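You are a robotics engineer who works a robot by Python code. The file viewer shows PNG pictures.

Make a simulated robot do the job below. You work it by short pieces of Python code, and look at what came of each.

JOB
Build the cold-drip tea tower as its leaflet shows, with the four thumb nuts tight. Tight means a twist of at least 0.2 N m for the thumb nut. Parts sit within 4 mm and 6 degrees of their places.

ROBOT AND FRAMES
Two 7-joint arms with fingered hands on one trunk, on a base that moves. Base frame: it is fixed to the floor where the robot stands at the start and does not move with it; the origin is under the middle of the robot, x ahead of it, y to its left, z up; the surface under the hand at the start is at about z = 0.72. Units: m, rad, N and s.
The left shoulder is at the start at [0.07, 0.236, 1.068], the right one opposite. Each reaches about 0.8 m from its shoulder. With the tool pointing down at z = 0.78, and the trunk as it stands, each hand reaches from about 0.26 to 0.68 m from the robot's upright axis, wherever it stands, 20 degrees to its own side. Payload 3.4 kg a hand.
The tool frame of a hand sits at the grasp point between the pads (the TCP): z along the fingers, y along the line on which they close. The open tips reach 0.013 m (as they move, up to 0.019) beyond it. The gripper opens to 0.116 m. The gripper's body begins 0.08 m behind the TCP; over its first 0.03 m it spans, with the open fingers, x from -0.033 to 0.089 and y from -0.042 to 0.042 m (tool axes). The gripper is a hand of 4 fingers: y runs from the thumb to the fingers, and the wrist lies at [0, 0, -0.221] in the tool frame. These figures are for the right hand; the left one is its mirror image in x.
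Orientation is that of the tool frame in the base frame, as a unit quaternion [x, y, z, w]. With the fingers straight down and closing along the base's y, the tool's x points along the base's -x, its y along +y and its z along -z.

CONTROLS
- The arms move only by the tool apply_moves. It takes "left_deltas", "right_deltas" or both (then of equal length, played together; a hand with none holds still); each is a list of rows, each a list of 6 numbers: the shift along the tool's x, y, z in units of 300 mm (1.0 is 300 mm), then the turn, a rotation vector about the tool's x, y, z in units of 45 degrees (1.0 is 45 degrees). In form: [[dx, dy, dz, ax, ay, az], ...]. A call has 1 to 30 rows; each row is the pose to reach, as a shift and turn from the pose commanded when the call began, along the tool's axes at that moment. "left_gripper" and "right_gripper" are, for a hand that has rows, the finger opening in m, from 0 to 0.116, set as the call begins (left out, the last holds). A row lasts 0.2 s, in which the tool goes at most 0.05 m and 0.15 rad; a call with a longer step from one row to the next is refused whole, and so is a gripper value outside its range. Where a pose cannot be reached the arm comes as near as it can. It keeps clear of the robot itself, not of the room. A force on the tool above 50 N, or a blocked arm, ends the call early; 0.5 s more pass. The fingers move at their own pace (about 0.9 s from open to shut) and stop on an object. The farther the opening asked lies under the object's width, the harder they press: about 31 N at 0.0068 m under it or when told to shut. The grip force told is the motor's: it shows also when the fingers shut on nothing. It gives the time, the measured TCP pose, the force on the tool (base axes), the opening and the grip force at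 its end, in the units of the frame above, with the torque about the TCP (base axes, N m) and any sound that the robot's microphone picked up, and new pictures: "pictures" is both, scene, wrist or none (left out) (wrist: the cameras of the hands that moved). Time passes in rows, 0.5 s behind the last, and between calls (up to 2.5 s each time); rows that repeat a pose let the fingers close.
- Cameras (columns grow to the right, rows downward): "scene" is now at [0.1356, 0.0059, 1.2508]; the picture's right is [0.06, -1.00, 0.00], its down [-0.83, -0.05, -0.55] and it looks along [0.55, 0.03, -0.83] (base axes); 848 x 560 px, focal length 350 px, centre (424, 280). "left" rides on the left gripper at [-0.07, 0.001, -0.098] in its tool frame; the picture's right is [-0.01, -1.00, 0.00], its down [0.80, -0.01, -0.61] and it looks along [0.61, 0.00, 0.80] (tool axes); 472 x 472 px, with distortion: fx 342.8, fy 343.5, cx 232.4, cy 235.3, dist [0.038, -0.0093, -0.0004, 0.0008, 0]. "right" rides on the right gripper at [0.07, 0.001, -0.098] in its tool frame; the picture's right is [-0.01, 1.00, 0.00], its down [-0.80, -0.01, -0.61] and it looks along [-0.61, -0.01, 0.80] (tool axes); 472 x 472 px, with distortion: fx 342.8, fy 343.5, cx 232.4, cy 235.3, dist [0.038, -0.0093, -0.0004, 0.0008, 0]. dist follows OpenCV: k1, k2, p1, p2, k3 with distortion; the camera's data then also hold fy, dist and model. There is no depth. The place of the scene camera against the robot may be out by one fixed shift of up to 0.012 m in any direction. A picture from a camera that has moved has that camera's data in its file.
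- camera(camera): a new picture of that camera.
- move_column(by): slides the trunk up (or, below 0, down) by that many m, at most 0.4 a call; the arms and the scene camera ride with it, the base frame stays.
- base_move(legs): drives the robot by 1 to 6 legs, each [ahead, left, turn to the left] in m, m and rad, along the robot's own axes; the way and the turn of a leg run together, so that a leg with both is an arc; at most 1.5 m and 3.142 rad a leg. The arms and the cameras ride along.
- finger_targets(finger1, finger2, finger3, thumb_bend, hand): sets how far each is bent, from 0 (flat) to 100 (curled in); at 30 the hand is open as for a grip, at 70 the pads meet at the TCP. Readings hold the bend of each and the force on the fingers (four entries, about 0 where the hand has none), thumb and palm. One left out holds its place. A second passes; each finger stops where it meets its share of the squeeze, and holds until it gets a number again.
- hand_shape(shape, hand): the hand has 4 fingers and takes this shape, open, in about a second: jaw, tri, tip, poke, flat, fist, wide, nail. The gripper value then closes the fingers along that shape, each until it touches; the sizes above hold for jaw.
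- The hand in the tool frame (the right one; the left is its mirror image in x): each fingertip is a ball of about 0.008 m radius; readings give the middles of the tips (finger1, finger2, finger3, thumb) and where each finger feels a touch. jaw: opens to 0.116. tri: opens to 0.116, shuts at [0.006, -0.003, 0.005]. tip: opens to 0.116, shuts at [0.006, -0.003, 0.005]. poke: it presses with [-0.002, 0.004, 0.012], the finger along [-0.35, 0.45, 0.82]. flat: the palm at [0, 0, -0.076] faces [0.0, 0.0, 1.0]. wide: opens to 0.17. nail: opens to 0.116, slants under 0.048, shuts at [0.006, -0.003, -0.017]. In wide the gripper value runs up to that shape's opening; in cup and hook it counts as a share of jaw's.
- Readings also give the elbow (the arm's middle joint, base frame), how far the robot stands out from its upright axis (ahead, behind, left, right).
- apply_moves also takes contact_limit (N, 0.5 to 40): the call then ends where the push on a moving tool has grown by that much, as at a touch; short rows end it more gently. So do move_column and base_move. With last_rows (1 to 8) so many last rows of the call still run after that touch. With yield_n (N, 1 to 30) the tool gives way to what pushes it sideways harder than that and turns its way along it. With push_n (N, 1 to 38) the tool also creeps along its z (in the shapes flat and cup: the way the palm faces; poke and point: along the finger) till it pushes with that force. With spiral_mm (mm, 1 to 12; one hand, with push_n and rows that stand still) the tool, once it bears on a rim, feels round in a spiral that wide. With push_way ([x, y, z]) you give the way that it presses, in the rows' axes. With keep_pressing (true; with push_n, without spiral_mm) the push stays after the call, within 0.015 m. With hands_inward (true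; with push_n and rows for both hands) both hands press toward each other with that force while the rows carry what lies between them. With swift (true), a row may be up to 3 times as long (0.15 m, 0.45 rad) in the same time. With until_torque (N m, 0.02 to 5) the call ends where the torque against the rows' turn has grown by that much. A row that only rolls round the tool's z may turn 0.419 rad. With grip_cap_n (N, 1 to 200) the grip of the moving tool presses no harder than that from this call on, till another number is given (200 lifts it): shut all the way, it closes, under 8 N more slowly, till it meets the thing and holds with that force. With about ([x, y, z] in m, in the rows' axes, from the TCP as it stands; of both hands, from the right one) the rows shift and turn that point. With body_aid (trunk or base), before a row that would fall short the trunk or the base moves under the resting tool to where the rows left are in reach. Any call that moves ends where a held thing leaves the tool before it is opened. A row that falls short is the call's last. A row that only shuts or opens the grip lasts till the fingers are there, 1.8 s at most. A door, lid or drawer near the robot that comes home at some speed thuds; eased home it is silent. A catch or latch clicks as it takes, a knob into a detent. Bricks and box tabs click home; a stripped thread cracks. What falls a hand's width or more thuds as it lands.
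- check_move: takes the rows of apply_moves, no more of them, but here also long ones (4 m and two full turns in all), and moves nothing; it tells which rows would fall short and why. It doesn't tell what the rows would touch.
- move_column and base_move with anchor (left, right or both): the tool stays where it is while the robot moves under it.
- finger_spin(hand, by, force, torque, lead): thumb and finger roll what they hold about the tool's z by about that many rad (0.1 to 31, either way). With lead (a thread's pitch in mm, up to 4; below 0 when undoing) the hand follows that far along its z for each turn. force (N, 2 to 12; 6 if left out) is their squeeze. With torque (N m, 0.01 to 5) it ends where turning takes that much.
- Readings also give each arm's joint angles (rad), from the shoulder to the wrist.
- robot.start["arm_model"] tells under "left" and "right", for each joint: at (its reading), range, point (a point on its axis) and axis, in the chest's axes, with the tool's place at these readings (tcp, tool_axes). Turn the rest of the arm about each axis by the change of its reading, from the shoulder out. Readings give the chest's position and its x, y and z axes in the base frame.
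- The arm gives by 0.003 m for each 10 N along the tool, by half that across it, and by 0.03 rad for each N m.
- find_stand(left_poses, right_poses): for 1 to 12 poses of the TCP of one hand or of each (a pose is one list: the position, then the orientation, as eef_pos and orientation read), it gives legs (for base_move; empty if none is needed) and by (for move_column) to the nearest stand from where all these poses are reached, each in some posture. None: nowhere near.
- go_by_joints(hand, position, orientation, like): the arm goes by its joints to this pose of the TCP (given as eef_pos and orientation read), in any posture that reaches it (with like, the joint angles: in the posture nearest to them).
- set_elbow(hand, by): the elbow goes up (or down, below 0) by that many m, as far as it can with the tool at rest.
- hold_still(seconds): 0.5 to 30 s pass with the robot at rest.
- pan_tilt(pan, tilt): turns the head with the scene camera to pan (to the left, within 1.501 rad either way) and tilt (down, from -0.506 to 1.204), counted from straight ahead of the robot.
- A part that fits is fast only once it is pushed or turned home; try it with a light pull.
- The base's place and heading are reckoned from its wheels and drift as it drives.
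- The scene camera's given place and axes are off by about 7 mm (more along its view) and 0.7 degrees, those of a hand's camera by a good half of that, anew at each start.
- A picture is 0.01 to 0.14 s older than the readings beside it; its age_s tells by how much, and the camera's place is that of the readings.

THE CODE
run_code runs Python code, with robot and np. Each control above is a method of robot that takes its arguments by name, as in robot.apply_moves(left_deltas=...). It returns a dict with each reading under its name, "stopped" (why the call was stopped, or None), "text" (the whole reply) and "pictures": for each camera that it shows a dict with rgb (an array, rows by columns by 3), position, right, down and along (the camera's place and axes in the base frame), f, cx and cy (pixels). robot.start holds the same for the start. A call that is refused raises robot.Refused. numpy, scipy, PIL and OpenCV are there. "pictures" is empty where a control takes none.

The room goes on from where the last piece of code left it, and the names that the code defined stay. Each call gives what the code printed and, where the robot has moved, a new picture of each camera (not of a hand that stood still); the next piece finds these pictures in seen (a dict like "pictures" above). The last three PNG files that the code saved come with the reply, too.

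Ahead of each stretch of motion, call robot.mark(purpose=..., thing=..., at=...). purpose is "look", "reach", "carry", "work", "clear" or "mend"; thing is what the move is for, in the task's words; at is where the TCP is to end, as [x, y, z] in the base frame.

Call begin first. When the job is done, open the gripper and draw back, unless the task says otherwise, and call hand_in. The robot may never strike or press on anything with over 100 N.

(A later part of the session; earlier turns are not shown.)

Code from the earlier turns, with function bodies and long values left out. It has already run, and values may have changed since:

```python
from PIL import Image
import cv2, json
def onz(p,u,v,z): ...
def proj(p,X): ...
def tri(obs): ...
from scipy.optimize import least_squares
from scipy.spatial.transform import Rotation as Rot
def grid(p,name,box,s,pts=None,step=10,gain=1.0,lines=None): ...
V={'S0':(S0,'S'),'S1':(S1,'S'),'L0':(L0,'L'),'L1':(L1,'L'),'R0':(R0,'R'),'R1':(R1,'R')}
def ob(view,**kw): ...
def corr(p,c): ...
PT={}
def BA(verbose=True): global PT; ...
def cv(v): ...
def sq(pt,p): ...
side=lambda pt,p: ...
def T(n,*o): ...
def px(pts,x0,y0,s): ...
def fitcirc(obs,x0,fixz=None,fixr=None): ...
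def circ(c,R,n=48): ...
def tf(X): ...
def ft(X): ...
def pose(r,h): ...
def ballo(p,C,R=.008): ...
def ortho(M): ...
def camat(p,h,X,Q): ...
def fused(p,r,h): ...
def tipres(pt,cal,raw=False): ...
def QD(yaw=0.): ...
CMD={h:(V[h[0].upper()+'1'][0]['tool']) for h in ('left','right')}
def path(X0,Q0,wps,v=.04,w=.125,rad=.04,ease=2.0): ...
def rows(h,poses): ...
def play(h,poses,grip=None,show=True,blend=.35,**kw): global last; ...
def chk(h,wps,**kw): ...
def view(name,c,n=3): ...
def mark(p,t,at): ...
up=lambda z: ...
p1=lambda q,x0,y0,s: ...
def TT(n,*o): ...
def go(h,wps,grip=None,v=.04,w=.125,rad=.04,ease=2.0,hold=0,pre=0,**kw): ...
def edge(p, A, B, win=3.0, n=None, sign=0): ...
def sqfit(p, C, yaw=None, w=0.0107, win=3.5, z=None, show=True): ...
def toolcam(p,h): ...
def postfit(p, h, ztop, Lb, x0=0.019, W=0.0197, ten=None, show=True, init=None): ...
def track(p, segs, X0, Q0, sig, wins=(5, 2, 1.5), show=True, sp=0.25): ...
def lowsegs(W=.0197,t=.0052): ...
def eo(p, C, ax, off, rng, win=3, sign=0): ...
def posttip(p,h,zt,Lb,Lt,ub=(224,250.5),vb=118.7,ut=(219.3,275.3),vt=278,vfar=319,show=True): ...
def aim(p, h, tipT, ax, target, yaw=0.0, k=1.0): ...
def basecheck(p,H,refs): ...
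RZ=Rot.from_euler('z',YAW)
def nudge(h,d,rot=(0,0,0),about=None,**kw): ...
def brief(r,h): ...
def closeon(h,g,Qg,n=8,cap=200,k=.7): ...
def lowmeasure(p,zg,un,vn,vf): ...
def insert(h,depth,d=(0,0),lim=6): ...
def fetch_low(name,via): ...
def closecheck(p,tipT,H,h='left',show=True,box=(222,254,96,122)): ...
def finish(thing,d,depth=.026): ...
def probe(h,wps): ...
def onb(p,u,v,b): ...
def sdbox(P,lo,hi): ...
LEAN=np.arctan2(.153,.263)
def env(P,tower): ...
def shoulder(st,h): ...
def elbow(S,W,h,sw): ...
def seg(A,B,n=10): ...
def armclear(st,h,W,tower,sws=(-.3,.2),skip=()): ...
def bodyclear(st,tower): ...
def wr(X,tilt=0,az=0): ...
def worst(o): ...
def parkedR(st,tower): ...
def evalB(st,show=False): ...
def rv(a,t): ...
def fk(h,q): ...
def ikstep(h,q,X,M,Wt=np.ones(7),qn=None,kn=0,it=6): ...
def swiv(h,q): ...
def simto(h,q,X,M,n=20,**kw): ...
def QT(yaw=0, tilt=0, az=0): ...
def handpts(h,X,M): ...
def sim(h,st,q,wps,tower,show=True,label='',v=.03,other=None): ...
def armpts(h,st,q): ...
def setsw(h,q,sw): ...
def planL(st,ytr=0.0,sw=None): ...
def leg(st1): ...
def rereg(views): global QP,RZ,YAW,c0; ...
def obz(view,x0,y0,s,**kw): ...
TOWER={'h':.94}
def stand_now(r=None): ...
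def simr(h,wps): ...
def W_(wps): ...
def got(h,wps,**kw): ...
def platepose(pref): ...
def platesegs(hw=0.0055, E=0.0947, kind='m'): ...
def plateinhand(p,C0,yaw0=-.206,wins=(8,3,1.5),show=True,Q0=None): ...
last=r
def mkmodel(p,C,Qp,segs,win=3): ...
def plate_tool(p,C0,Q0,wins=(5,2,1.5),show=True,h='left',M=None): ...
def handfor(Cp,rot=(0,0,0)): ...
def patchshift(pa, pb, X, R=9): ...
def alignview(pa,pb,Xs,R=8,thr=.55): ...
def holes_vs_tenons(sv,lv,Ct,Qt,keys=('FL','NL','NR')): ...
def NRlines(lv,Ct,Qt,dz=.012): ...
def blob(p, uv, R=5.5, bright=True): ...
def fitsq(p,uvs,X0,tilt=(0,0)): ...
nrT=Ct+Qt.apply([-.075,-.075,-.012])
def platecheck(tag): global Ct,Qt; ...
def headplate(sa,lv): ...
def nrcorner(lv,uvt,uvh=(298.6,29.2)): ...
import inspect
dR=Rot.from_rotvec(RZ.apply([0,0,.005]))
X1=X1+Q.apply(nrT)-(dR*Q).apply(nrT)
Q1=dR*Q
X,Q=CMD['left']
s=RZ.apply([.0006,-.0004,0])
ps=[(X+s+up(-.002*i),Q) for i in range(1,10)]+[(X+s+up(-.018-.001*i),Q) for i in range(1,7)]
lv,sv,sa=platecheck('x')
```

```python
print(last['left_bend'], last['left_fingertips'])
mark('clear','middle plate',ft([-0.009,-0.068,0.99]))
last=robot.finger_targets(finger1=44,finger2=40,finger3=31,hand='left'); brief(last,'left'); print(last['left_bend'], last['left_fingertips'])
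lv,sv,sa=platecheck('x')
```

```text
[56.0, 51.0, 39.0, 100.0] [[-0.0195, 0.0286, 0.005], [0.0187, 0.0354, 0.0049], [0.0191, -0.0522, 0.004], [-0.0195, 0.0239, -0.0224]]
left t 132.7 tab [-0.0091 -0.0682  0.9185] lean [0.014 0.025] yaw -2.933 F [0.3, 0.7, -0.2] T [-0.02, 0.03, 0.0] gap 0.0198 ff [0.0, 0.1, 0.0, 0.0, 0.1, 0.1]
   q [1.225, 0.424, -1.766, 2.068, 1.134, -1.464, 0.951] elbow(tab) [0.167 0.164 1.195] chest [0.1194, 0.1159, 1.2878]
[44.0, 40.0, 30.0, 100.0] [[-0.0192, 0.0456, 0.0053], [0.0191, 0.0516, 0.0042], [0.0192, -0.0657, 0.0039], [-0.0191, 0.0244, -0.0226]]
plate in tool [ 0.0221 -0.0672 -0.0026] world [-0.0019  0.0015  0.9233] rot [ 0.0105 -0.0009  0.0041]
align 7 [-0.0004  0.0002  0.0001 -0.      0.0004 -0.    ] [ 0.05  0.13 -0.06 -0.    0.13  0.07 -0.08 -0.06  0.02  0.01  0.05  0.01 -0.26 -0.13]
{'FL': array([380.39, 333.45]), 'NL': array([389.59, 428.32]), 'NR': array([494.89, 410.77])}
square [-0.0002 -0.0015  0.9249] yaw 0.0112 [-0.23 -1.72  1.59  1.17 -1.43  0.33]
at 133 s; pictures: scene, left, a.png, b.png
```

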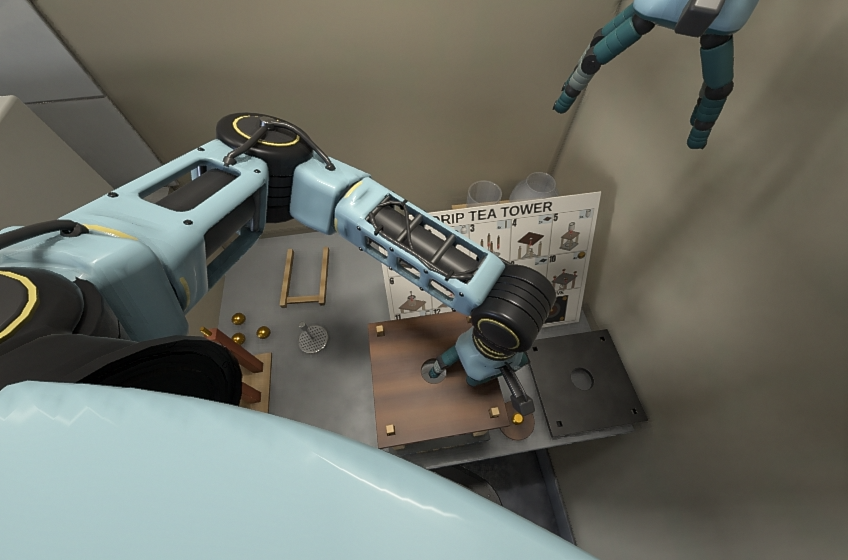

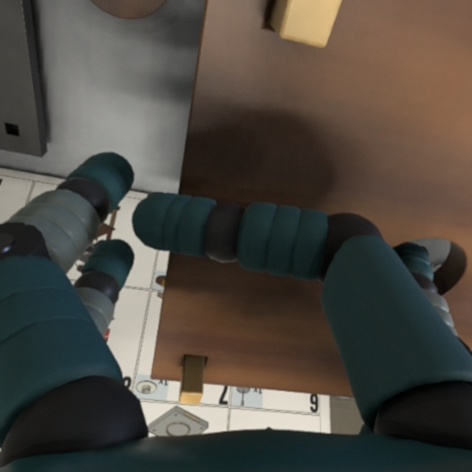

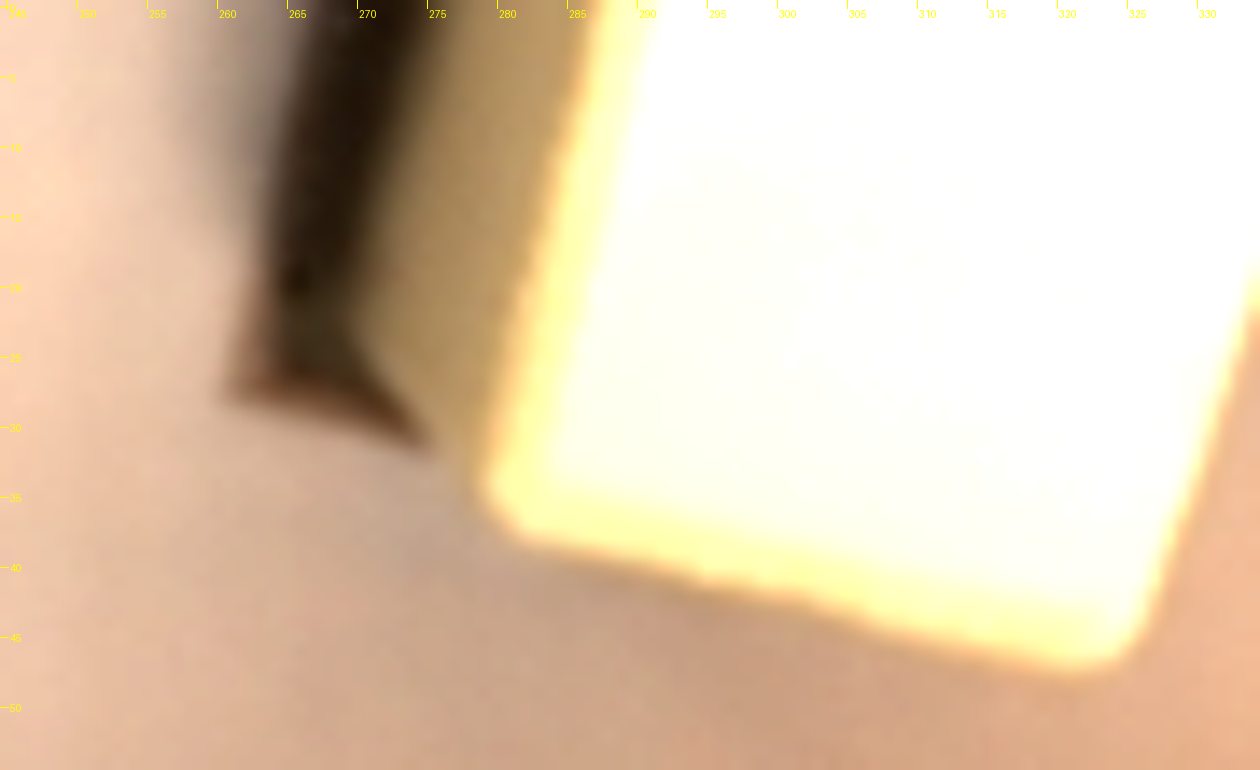

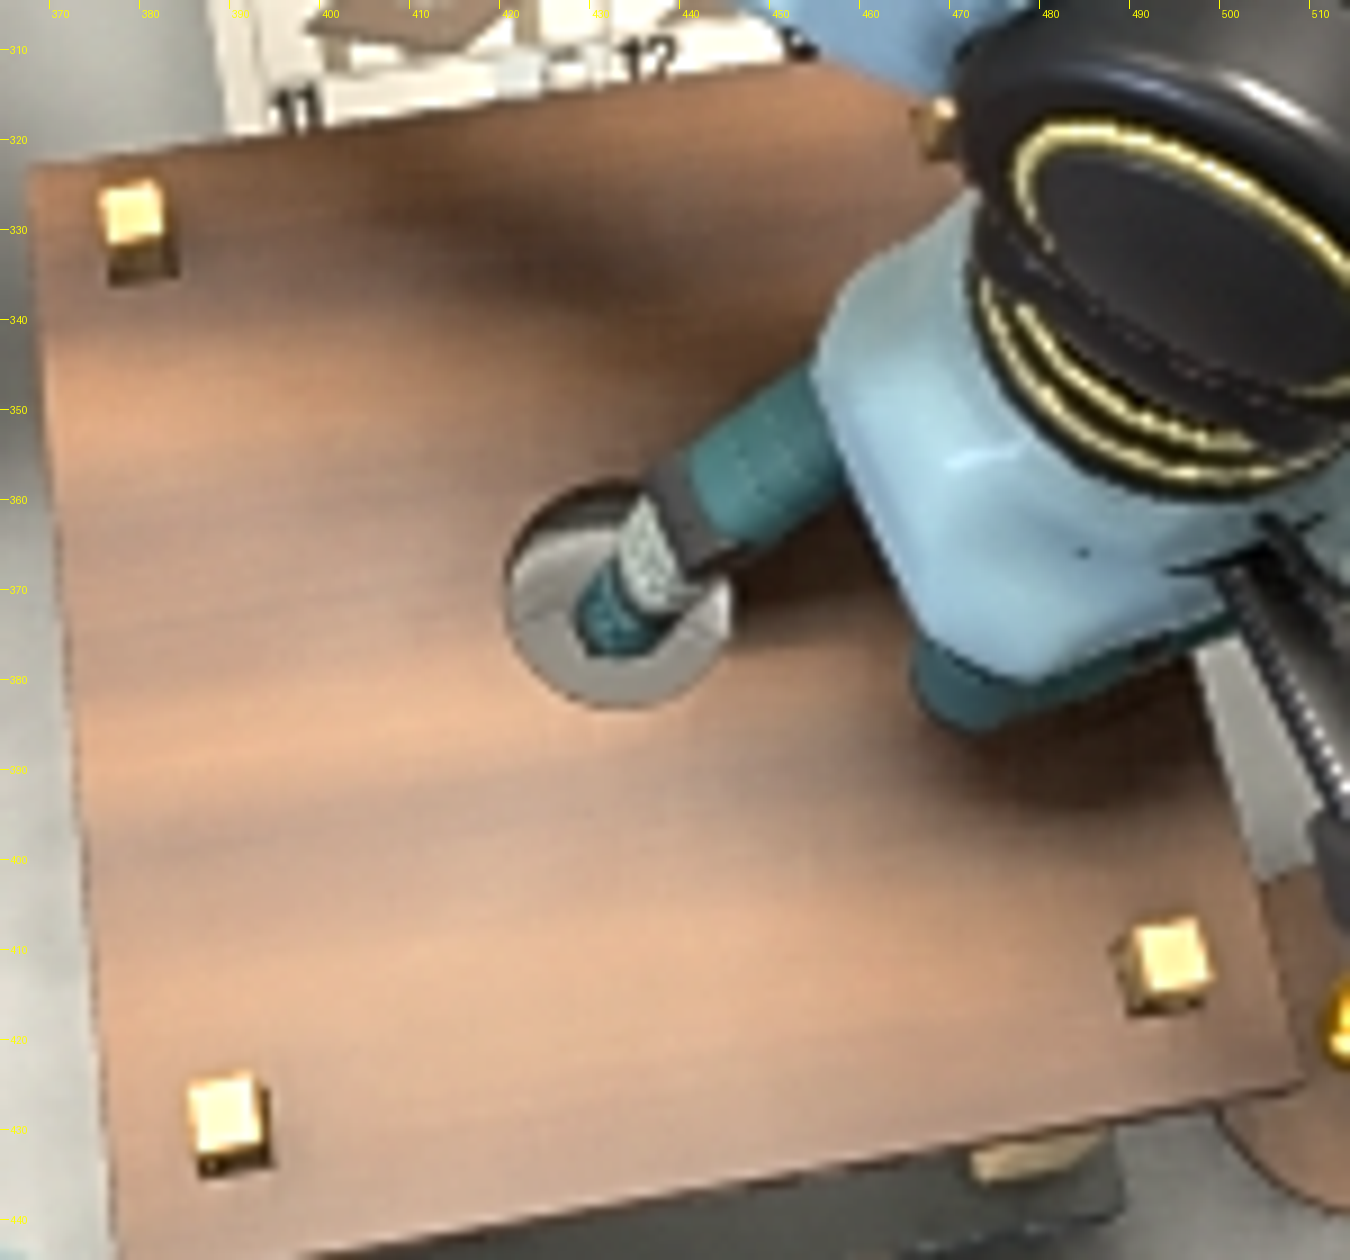

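```python
print(list(V.keys()))
print({k:tf(v).round(4) for k,v in PT.items()})
print(TOWER)
```

```text
['S0', 'S1', 'L0', 'L1', 'R0', 'R1', 'L2', 'S2', 'L3', 'L4', 'L5', 'S5', 'L6', 'L7', 'L8', 'L9', 'S9', 'L10', 'L11', 'L12', 'L13', 'L14', 'L15', 'S15', 'LA', 'LB', 'LC', 'LRl3', 'LRl4', 'LR5', 'S16', 'S17', 'S18', 'S19', 'L19', 'R19', 'L20', 'S20', 'L21', 'L22', 'L23', 'L24', 'S24', 'L25', 'S25', 'LP', 'SP']
{'bFL': array([0.0742, 0.075 , 0.748 ]), 'bFR': array([ 0.0742, -0.0749,  0.7479]), 'bNL': array([-0.0757,  0.075 ,  0.7479]), 'bNR': array([-0.0757, -0.0749,  0.7479]), 'fk': array([0.1658, 0.2386, 0.8059]), 'fs': array([0.1663, 0.24  , 0.7272]), 'l1': array([-0.069 ,  0.4234,  0.9412]), 'l2': array([-0.0068,  0.423 ,  0.9412]), 'l3': array([0.0551, 0.423 , 0.9412]), 'l4': array([0.1173, 0.4231, 0.9412]), 'lfTL': array([0.2631, 0.0621, 0.9847]), 'lk': array([-0.0695, -0.1549,  0.7565]), 'mFL': array([0.4123, 0.3156, 0.7487]), 'mFR': array([0.4013, 0.1662, 0.7487]), 'mNL': array([0.2628, 0.3266, 0.7488]), 'mNR': array([0.2518, 0.1772, 0.7488]), 'n1': array([0.2384, 0.4053, 0.7321]), 'n2': array([0.1967, 0.3473, 0.7307]), 'tFL': array([ 0.0595, -0.2318,  0.7488]), 'tFR': array([ 0.0588, -0.3818,  0.7487]), 'tNL': array([-0.0905, -0.2312,  0.7487]), 'tNR': array([-0.0912, -0.3812,  0.7487]), 'u1': array([-0.0688,  0.3532,  0.9438]), 'u2': array([-0.0065,  0.3535,  0.9436]), 'u3': array([0.0548, 0.3529, 0.9437]), 'u4': array([0.1168, 0.353 , 0.9437]), 'cyl': array([ 0.3868, -0.1848,  0.886 ]), 'glb': array([ 0.3846, -0.3096,  0.8983]), 'hub': array([0.4199, 0.0354, 0.7233]), 'lfTR': array([ 0.2635, -0.3594,  0.9841]), 'n4': array([ 0.3932, -0.0564,  0.7281]), 'rkFL': array([ 0.4542, -0.1276,  0.7807])}
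{'h': 0.94}
at 133 s; pictures: none, as the robot has not moved
```

```python
print(stand_now())
import os; print([f for f in os.listdir('.') if f.endswith('png')])
```

```text
(np.float64(-0.27371417377444957), np.float64(0.07693624013498875), np.float64(-0.6056542220659823), 1.2878)
['a.png', 'c.png', 'b.png']
at 133 s; pictures: none, as the robot has not moved
```

```python
def rect_leaf(p,W=1700):
    # rectify leaflet
    LE=LEAN; 
    H=int(W*.304/.423); u,v=np.meshgrid(np.linspace(.063,-.36,W),np.linspace(.304,0,H))
    P=np.stack([.111+v*np.sin(LE),u,.722+v*np.cos(LE)],-1).reshape(-1,3)
    uv=proj(p,np.array([ft(x) for x in P[[0]]]))
    Pb=RZ.apply(P-[0,0,0])+ft([0,0,0.])
    uv=proj(p,Pb).reshape(H,W,2).astype(np.float32)
    return cv2.remap(p['rgb'],uv[...,0],uv[...,1],cv2.INTER_CUBIC)
import cv2
for n in ['S1','S2','S5','L2','R1','R19','L19','S19']:
    print(n,V[n][0]['rgb'].shape, tf(V[n][0]['position']))
ims=[Image.fromarray(V[n][0]['rgb']).resize((472,472)) for n in ['L1','L2','R0','R1','R19','L19','L20','L21']]
M=Image.new('RGB',(472*4,472*2))
for i,im in enumerate(ims): M.paste(im,((i%4)*472,(i//4)*472))
M.save('a.png')
```

```text
S1 (560, 848, 3) [-0.2352 -0.0305  1.4681]
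S2 (560, 848, 3) [-0.2352 -0.0312  1.47  ]
S5 (560, 848, 3) [-0.2363 -0.0304  1.4673]
L2 (472, 472, 3) [0.1148 0.2388 0.9838]
R1 (472, 472, 3) [ 0.1284 -0.1186  1.338 ]
R19 (472, 472, 3) [ 0.0893 -0.183   1.3395]
L19 (472, 472, 3) [-0.0382  0.0338  1.0822]
S19 (560, 848, 3) [-0.152   0.0372  1.4599]
at 133 s; pictures: a.png
```

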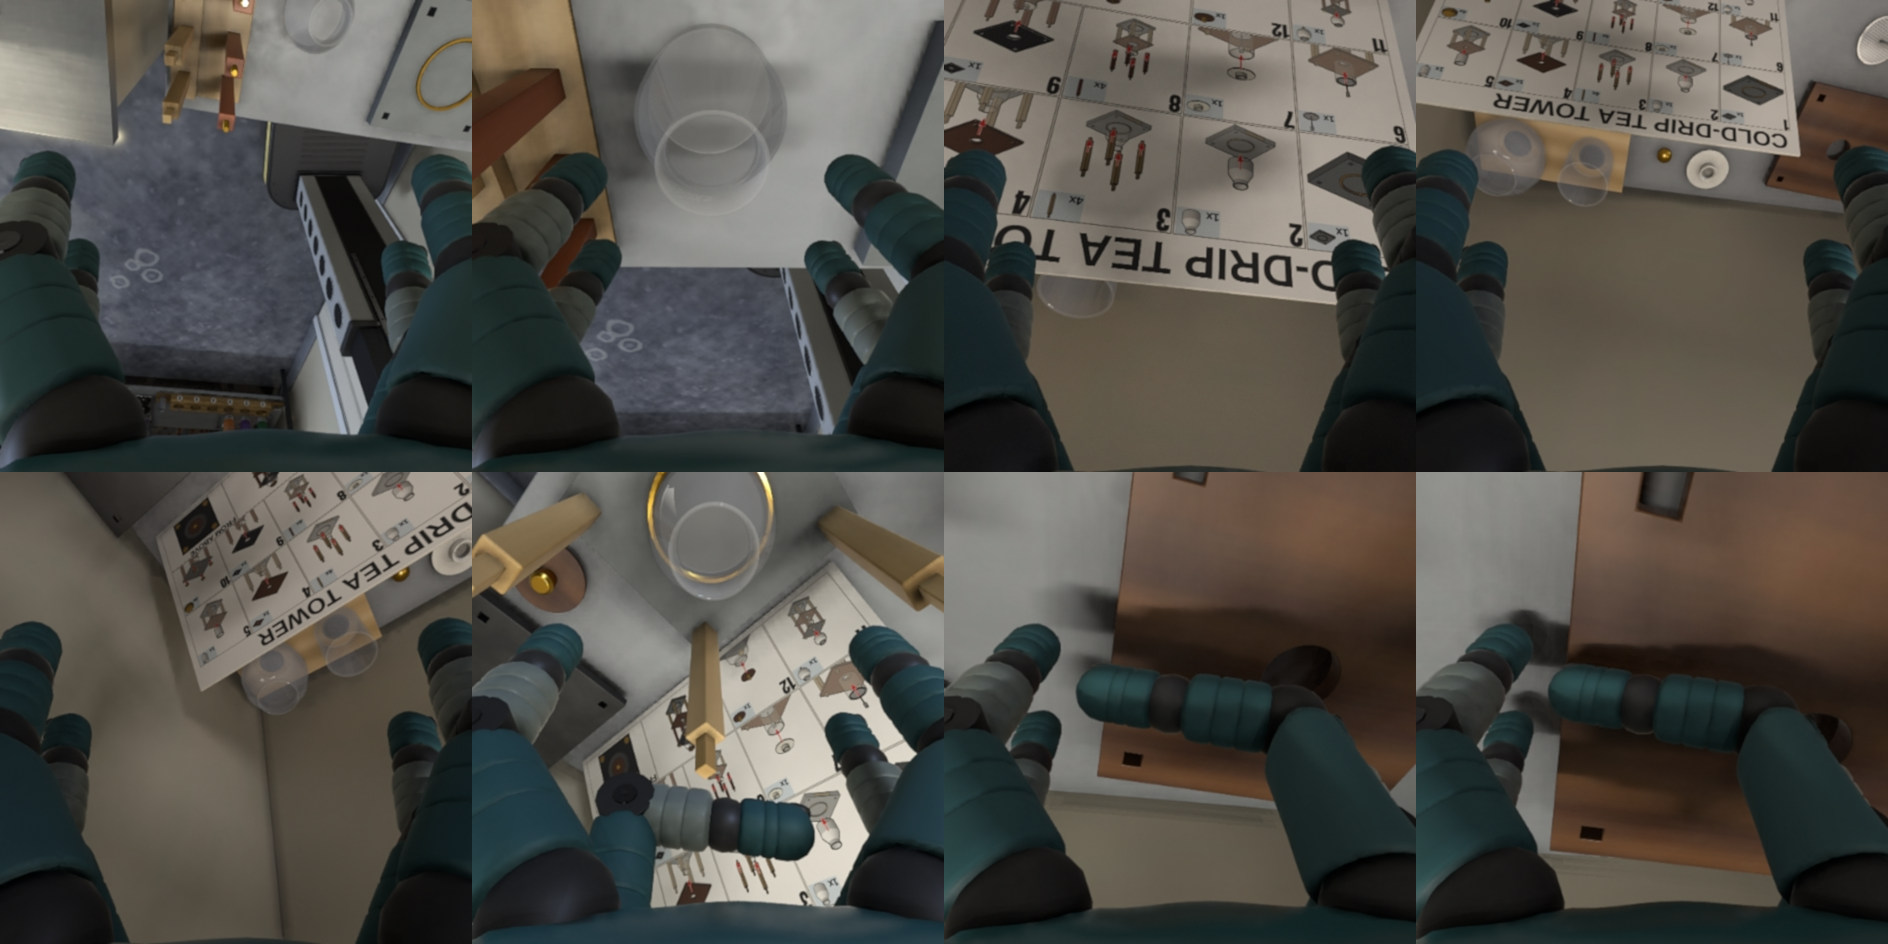

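```python
st=stand_now()
for cz in (1.288,1.26,1.24):
    s2=(st[0],st[1],st[2],cz); oth=armpts('right',s2,np.array(last['right_joint angles']))
    q=np.array(last['left_joint angles']); print('--',cz)
    Qg=QT(-.9,.5,-.9); g=np.array([.387,-.185,.865]); zt=Qg.apply([0,0,1])
    X,Q=pose(last,'left'); X=tf(X); Q=RZ.inv()*Q
    q=sim('left',s2,q,[(X+up(.07),Q)],{'h':.8},label='lift',other=oth)
    q=sim('left',s2,q,[([.15,-.05,1.07],QT(-2.0,.3,-1.4)),(g-zt*.06+up(.11),Qg)],TOWER,label='over',other=oth)
    q=sim('left',s2,q,[(g-zt*.06,Qg),(g,Qg)],TOWER,label='grip',other=oth)
    q=sim('left',s2,q,[(g+up(.1),Qg),([.37,-.14,1.14],Qg)],TOWER,label='lift',other=oth)
    q=sim('left',s2,q,[([.2,0.0,1.14],QT(-1.9,.5,-1.9)),([0,0,1.1],QT(-2.8,.5,-2.8)),([0,0,1.02],None)],TOWER,label='place',other=oth)
```

```text
-- 1.288
lift err 0.000 jl 0.34 sw -0.14 E [0.18 0.16 1.22] q [ 1.32  0.44 -1.64  2.17  1.3  -1.58  0.98] {}
over err 0.000 jl 0.26 sw -0.20 E [0.18 0.2  1.23] q [ 1.29  0.59 -1.34  1.29  1.13 -1.11  1.99] {'arm': 0.055}
grip err 0.000 jl 0.57 sw -0.23 E [0.14 0.12 1.17] q [ 1.09  0.23 -1.37  0.6   1.17 -0.74  1.69] {'leaflet': 0.027}
lift err 0.000 jl 0.68 sw -0.23 E [0.19 0.22 1.27] q [ 1.46  0.67 -1.27  1.39  1.25 -1.33  1.97] {'leaflet': 0.038}
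place err 0.000 jl 0.12 sw -0.18 E [0.16 0.34 1.22] q [ 1.06  1.05 -1.34  2.36  1.65 -1.3   0.6 ] {}
-- 1.26
lift err 0.000 jl 0.32 sw -0.13 E [0.18 0.16 1.21] q [ 1.37  0.44 -1.58  2.2   1.37 -1.62  0.99] {}
over err 0.000 jl 0.25 sw -0.22 E [0.19 0.21 1.21] q [ 1.33  0.6  -1.31  1.31  1.15 -1.17  1.99] {'arm': 0.044}
grip err 0.000 jl 0.71 sw -0.22 E [0.15 0.14 1.15] q [ 1.12  0.31 -1.38  0.76  1.13 -0.81  1.78] {'leaflet': 0.027}
lift err 0.000 jl 0.63 sw -0.26 E [0.19 0.22 1.25] q [ 1.5   0.66 -1.24  1.37  1.27 -1.38  1.95] {'leaflet': 0.038}
place err 0.000 jl 0.12 sw -0.19 E [0.16 0.33 1.2 ] q [ 1.09  1.05 -1.26  2.38  1.73 -1.35  0.63] {}
-- 1.24
lift err 0.000 jl 0.31 sw -0.13 E [0.18 0.16 1.2 ] q [ 1.4   0.44 -1.54  2.21  1.43 -1.65  1.  ] {}
over err 0.000 jl 0.25 sw -0.23 E [0.19 0.21 1.2 ] q [ 1.36  0.6  -1.3   1.32  1.17 -1.21  1.98] {'arm': 0.04}
grip err 0.000 jl 0.75 sw -0.22 E [0.16 0.15 1.14] q [ 1.15  0.35 -1.37  0.84  1.12 -0.85  1.82] {'leaflet': 0.027}
lift err 0.000 jl 0.59 sw -0.27 E [0.19 0.22 1.24] q [ 1.54  0.64 -1.22  1.34  1.29 -1.42  1.94] {'leaflet': 0.038}
place err 0.000 jl 0.11 sw -0.20 E [0.17 0.33 1.18] q [ 1.11  1.05 -1.21  2.39  1.78 -1.39  0.66] {}
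at 133 s; pictures: none, as the robot has not moved
```

```python
print(last['left_shape'])
CMD['left']=pose(last,'left'); X,Q=CMD['left']
mark('clear','middle plate',X+up(.09))
r=go('left',[(X+up(.04),Q),(X+up(.09)+RZ.apply([.015,0,0]),Q)],v=.025,ease=1.5)
last=robot.hand_shape(shape='jaw',hand='left'); 
Qg=QT(-.9,.5,-.9); g=np.array([.387,-.185,.865]); zt=Qg.apply([0,0,1])
pre=g-zt*.06+up(.10)
mark('reach','glass cylinder',ft(pre))
r=got('left',[([.15,-.05,1.075],QT(-2.0,.3,-1.4)),([.29,-.12,1.07],QT(-1.25,.45,-1.05)),(pre,Qg)],grip=.116)
lv=view('L26','left'); sv=view('S26','scene')
```

```text
fingers
left t 134.4 tab [ 0.0039 -0.0701  1.009 ] lean [0.014 0.025] yaw -2.933 F [0.4, -0.4, 0.3] T [0.02, 0.04, 0.0] gap 0.0197 ff [0.0, 0.0, 0.0, 0.1, 0.0, 0.0]
   q [1.382, 0.471, -1.595, 2.168, 1.374, -1.602, 0.944] elbow(tab) [0.185 0.17  1.236] chest [0.1198, 0.1161, 1.2845]
left t 139.9 tab [ 0.3692 -0.159   1.02  ] lean [ 0.297 -0.373] yaw -0.901 F [-0.5, -0.2, -0.4] T [0.02, 0.0, 0.0] gap 0.1157 ff [0.0, 0.0, 0.1, 0.0, 0.1, 0.1]
   q [1.299, 0.595, -1.356, 1.293, 1.136, -1.105, 1.998] elbow(tab) [0.187 0.209 1.227] chest [0.1202, 0.1165, 1.2856]
at 140 s; pictures: scene, left
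```

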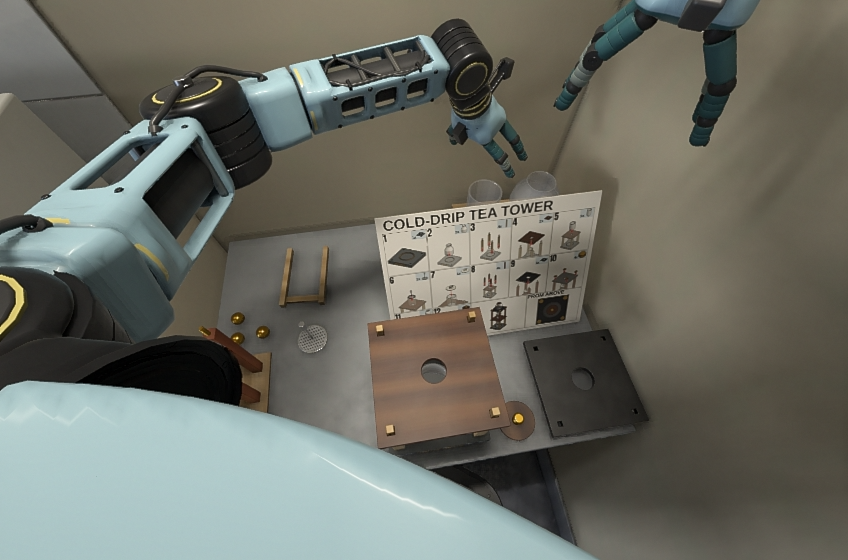

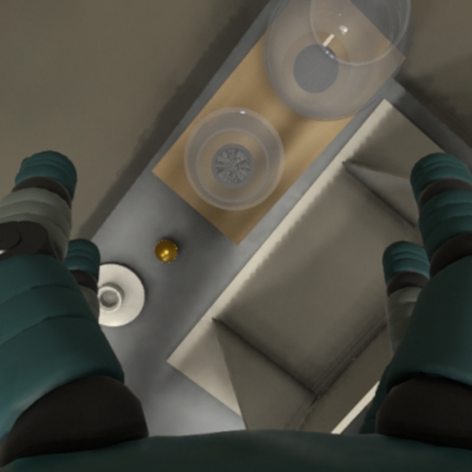

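```python
print(tf(lv['position']))
c=PT['cyl']
grid(lv,'a.png',(160,85,310,235),7,step=10,gain=1.8,pts=proj(lv,circ(c,.037,24)))
grid(lv,'b.png',(250,0,430,140),6,step=10,gain=1.8,pts=proj(lv,circ(PT['glb'],.031,24)))
grid(lv,'c.png',(80,220,200,340),8,step=10,gain=1.2)
```

```text
[ 0.383  -0.1695  1.1441]
at 140 s; pictures: a.png, b.png, c.png
```

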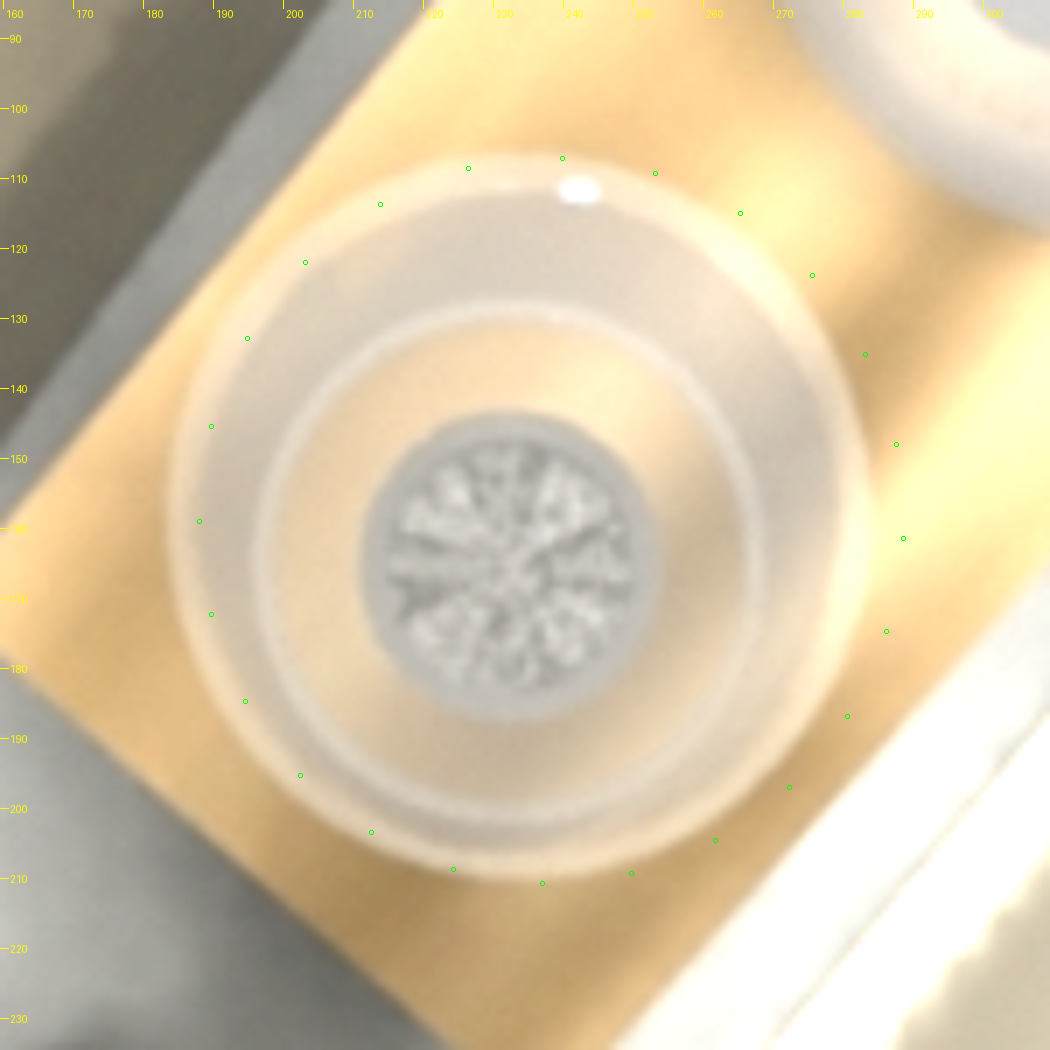

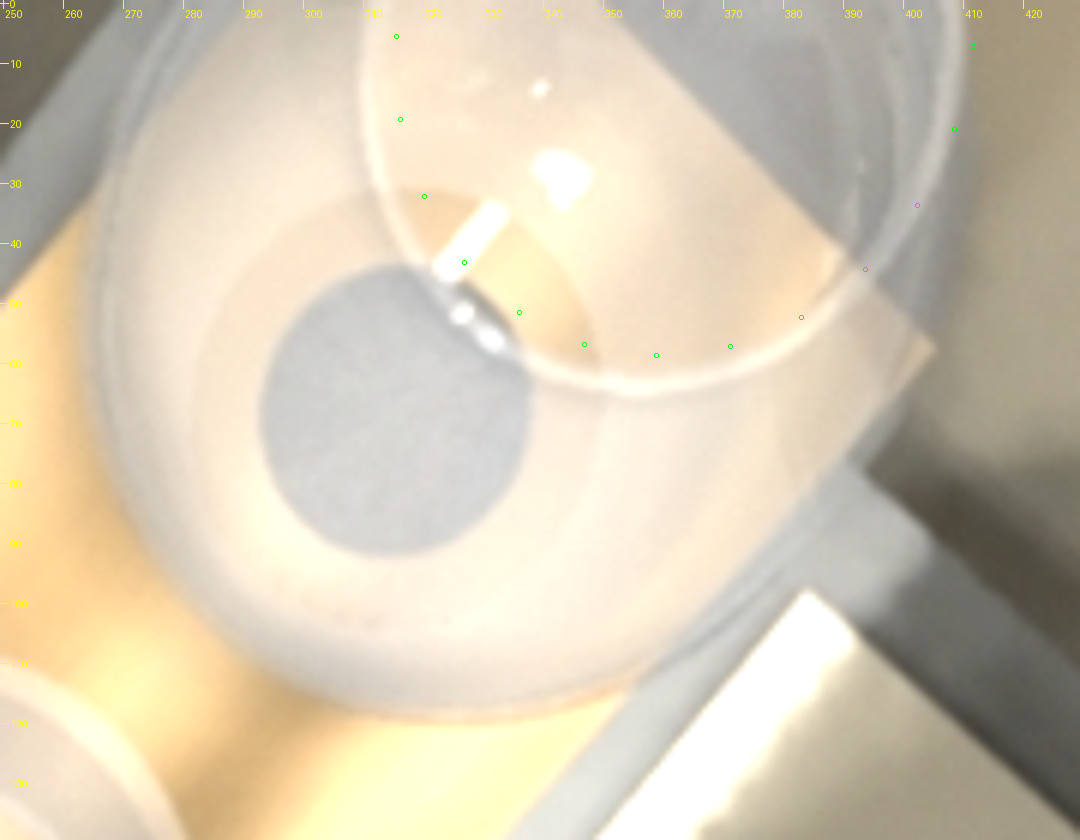

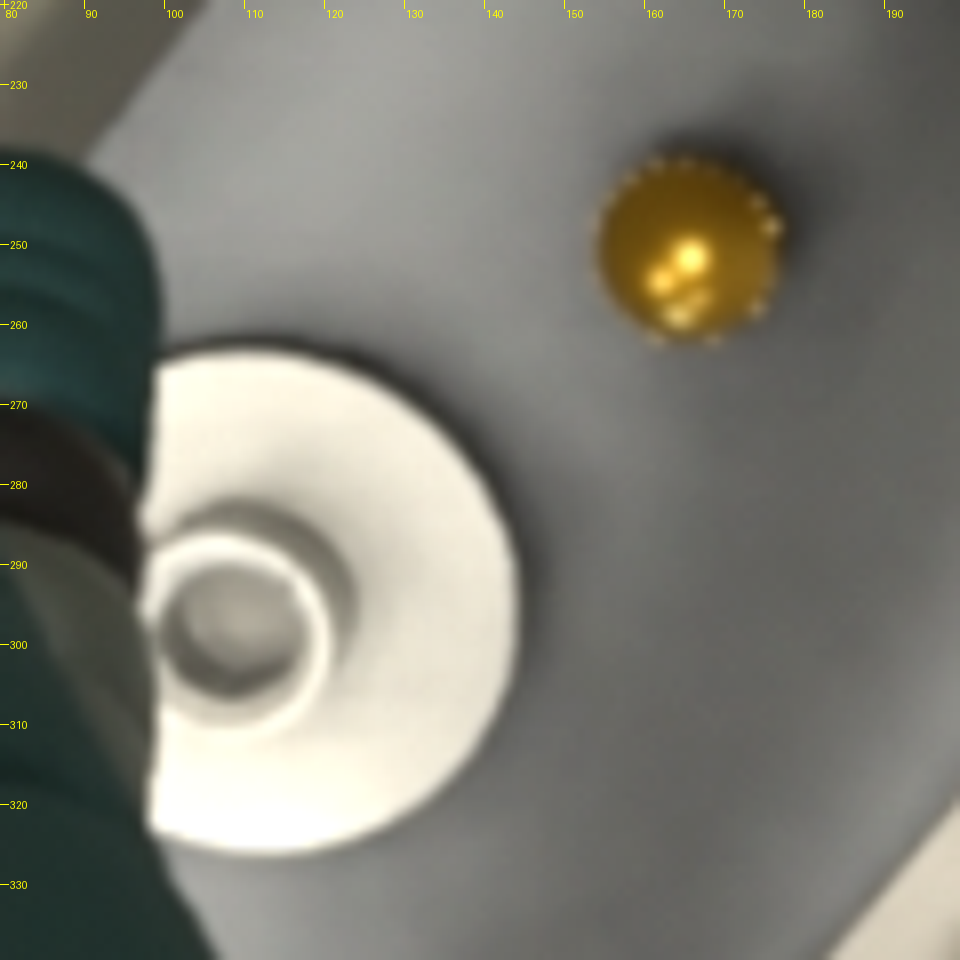

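```python
def cedge(p,c,R,win=3,sign=0,n=24,sel=None,Qc=None):
    # edge points of a circle (normal z or Qc z); sign>0: brighter outward
    out=[]
    for i in range(n):
        t=2*np.pi*i/n
        if sel is not None and not sel(t): continue
        def P(t,R=R):
            d=np.array([np.cos(t),np.sin(t),0])*R
            return np.array(c)+(Qc.apply(d) if Qc is not None else RZ.apply(d))
        A,B,M,O=proj(p,np.array([P(t-np.pi/n*.7),P(t+np.pi/n*.7),P(t),P(t,R*1.1)]))
        sh=M-(A+B)/2; A=A+sh*.66; B=B+sh*.66
        H,W=p['rgb'].shape[:2]
        if not(2<M[0]<W-3 and 2<M[1]<H-3): continue
        d=B-A; nr=np.array([-d[1],d[0]]); s=np.sign(nr@(O-M))
        e,m=edge(p,A,B,win,sign=sign*s); out.append(tuple(e+sh*.34))
    return out
def fitc(obs,x0,fixz=None,fixr=None):
    def res(x):
        z=fixz if fixz is not None else x[2]; R=fixr if fixr else x[3]
        return np.array([np.linalg.norm(onz(p,u,v,z)[:2]-x[:2])-R for p,pts in obs for u,v in pts]+[(x[2]-z)*1e-2,(x[3]-R)*1e-2])*1e3
    s=least_squares(res,x0,x_scale=1e-3,loss='soft_l1',f_scale=.4); print('circle',tf(s.x[:3]).round(4),'R %.4f'%s.x[3],'rms %.2f'%np.sqrt(np.mean(s.fun**2)),len(s.fun)); return s.x
c=onz(lv,233.5,158.5,.886)
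e1=cedge(lv,c,.0372,2.5,-1)
x=fitc([(lv,e1)],[*c,.037],fixz=.886)
grid(sv,'b.png',(455,160,575,220),10,step=10,gain=1.6,pts=np.vstack([proj(sv,circ(x[:3],x[3],24)),proj(sv,circ(PT['glb'],.031,24))]))
# inner floor ring & spout
for (u,v,rr,z) in [(232.3,164.6,36.5,.785),(232.5,165.3,22,.78)]:
    cc=onz(lv,u,v,z); print(tf(cc), np.linalg.norm(onz(lv,u+rr,v,z)-cc))
print('nut4',tf(onz(lv,165.6,250.8,.731)), np.linalg.norm(onz(lv,165.6+11.5,250.8,.731)-onz(lv,165.6,250.8,.731)))
fitc([(lv,[(100,265),(110,263.3),(120,264.5),(130,269.5),(140,280.5),(144.3,295),(141,310),(130,322),(120,325.7),(110,326.3),(100,324)])],[*ft([.41,.03,.726]),.04],fixz=.726)
fitc([(lv,[(106,286),(114,288.5),(120,295),(121,300),(118,308),(108,312),(100,309),(98,290)])],[*ft([.41,.03,.745]),.015],fixz=.745)
```

```text
circle [ 0.3897 -0.183   0.886 ] R 0.0370 rms 0.05 26
[ 0.3904 -0.1836  0.785 ] 0.03743778095882494
[ 0.3899 -0.1833  0.78  ] 0.022887000858260394
nut4 [ 0.39   -0.0539  0.731 ] 0.014055202550509462
circle [0.4083 0.0356 0.726 ] R 0.0413 rms 0.18 13
circle [0.4078 0.0331 0.745 ] R 0.0159 rms 0.25 10
at 140 s; pictures: b.png
```

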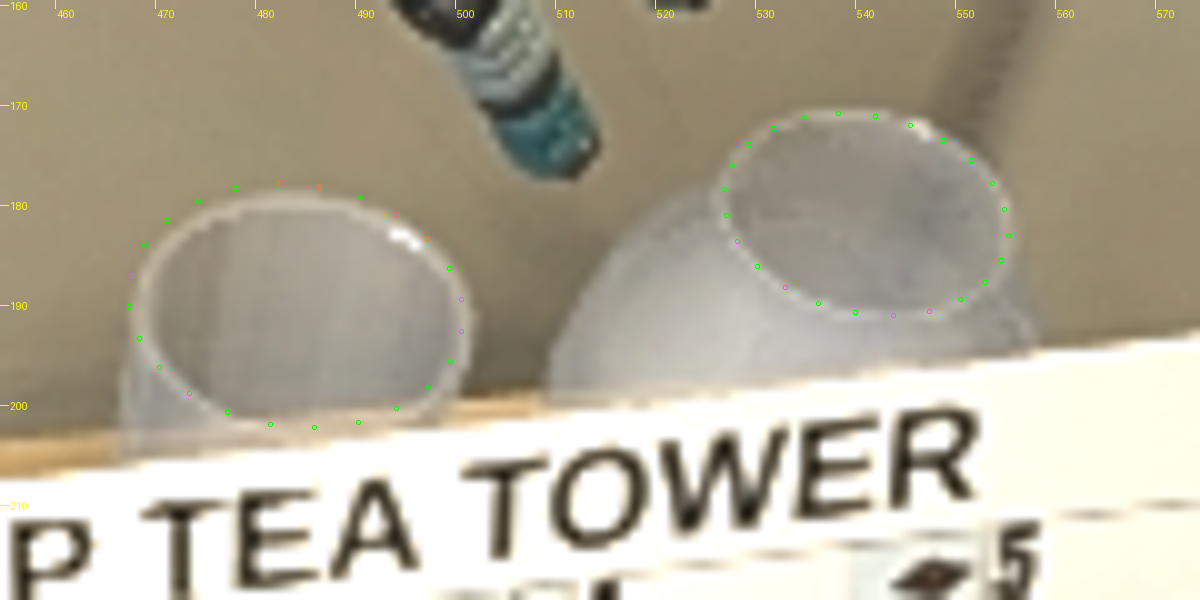

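```python
PT['cyl']=ft([.3897,-.1830,.885]); PT['n4']=ft([.390,-.0539,.731]); PT['hub']=ft([.4080,.0345,.742])
Qg=QT(-.9,.5,-.9); zt=Qg.apply([0,0,1]); g=np.array([.3897,-.183,.859])-.005*zt
mark('reach','glass cylinder',ft(g))
r=got('left',[(g-zt*.035+up(.02),Qg),(g,Qg)],grip=.106,v=.028,ease=2.5)
lv=view('L27','left')
grid(lv,'a.png',(0,0,472,472),2,step=20,gain=1.5,pts=proj(lv,circ(PT['cyl'],.037,36)))
print(g, tf(pose(r,'left')[0])-g)
```

```text
left t 142.7 tab [ 0.389  -0.1809  0.8641] lean [ 0.297 -0.373] yaw -0.901 F [0.2, -0.7, 1.1] T [-0.01, 0.01, -0.02] gap 0.1071 ff [0.0, 0.0, 0.1, 0.0, 0.1, 0.1]
   q [1.091, 0.246, -1.361, 0.627, 1.154, -0.749, 1.702] elbow(tab) [0.141 0.126 1.166] chest [0.1187, 0.1159, 1.2866]
[ 0.3882 -0.1811  0.8634] [0.0008 0.0002 0.0007]
at 143 s; pictures: scene, left, a.png
```

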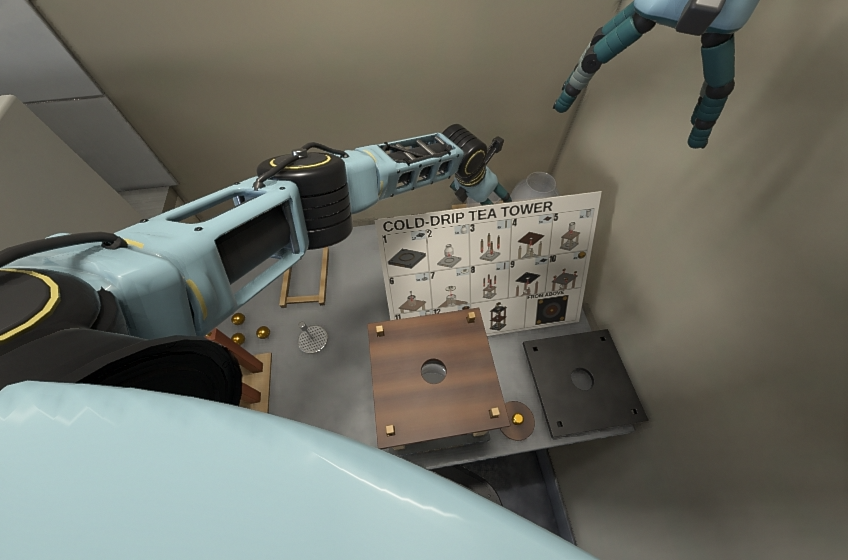

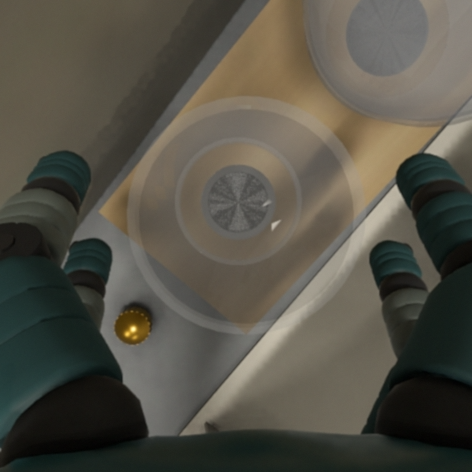

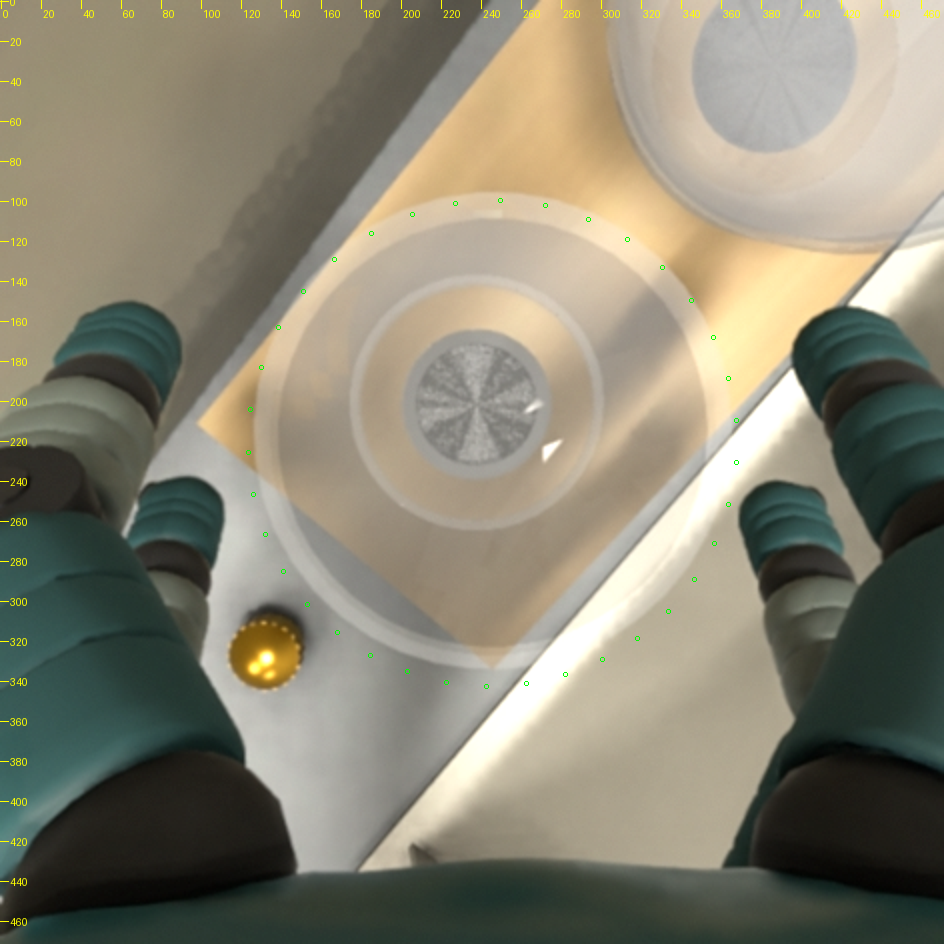

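```python
c=onz(lv,245,214.5,.882)
e2=cedge(lv,c,.0369,4,-1)
x=fitc([(lv,e2)],[*c,.037],fixr=.0370); 
e2=cedge(lv,x[:3],.037,1.5,-1); x=fitc([(lv,e2)],[*c,.037],fixr=.0370)
x2=fitc([(lv,e2),(cv('L26'),e1)],[*c,.037])
# inner rim, floor ring
ei=cedge(lv,x[:3],.0333,3,1); fitc([(lv,ei)],[*c,.033],fixz=x[2])
cf=onz(lv,237.5,200.5,.785); ef=cedge(lv,cf,.0372,2.5,-1); xf=fitc([(lv,ef)],[*cf,.037],fixr=.037)
cs=onz(lv,238,201.5,.78); es=cedge(lv,cs,.0225,2.5,1); xs=fitc([(lv,es)],[*cs,.02],fixz=.78)
grid(lv,'a.png',(160,125,320,285),6,step=10,gain=1.7,pts=ef+es)
grid(lv,'b.png',(100,290,170,360),12,step=10,gain=1.4)
print('n4',tri([(cv('L26'),165.6,250.8),(lv,132.5,326.5)]) if False else '')
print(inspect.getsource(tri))
```

```text
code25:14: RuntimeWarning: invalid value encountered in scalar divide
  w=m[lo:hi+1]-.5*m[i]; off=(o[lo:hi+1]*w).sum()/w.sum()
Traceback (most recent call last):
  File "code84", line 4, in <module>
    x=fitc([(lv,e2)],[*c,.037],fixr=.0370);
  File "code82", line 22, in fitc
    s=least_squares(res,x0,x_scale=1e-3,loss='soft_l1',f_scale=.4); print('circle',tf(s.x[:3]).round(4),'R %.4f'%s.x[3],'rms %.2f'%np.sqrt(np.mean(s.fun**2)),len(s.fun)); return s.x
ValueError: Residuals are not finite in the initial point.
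at 143 s; pictures: none, as the robot has not moved
```

```python
_cedge=cedge
def cedge(*a,**k):
    with np.errstate(all='ignore'): return [e for e in _cedge(*a,**k) if np.isfinite(e).all()]
e2=cedge(lv,c,.0369,4,-1)
x=fitc([(lv,e2)],[*c,.037],fixr=.0370); 
e2=cedge(lv,x[:3],.037,1.5,-1); x=fitc([(lv,e2)],[*c,.037],fixr=.0370)
x2=fitc([(lv,e2),(cv('L26'),e1)],[*c,.037])
ei=cedge(lv,x[:3],.0333,3,1); fitc([(lv,ei)],[*c,.033],fixz=x[2])
cf=onz(lv,237.5,200.5,.785); ef=cedge(lv,cf,.0372,2.5,-1); xf=fitc([(lv,ef)],[*cf,.037],fixr=.037)
cs=onz(lv,238,201.5,.78); es=cedge(lv,cs,.0225,2.5,1); xs=fitc([(lv,es)],[*cs,.02],fixz=.78)
grid(lv,'a.png',(160,125,320,285),6,step=10,gain=1.7,pts=ef+es)
grid(lv,'b.png',(100,290,170,360),12,step=10,gain=1.4)
```

```text
circle [ 0.3916 -0.1851  0.8825] R 0.0370 rms 0.89 22
circle [ 0.3912 -0.1847  0.8824] R 0.0370 rms 0.23 24
circle [ 0.3901 -0.1838  0.8773] R 0.0384 rms 0.51 48
circle [ 0.3908 -0.1845  0.8824] R 0.0332 rms 0.02 26
circle [ 0.3904 -0.1841  0.7878] R 0.0370 rms 0.06 26
circle [ 0.3904 -0.1845  0.78  ] R 0.0221 rms 0.71 20
at 143 s; pictures: a.png, b.png
```

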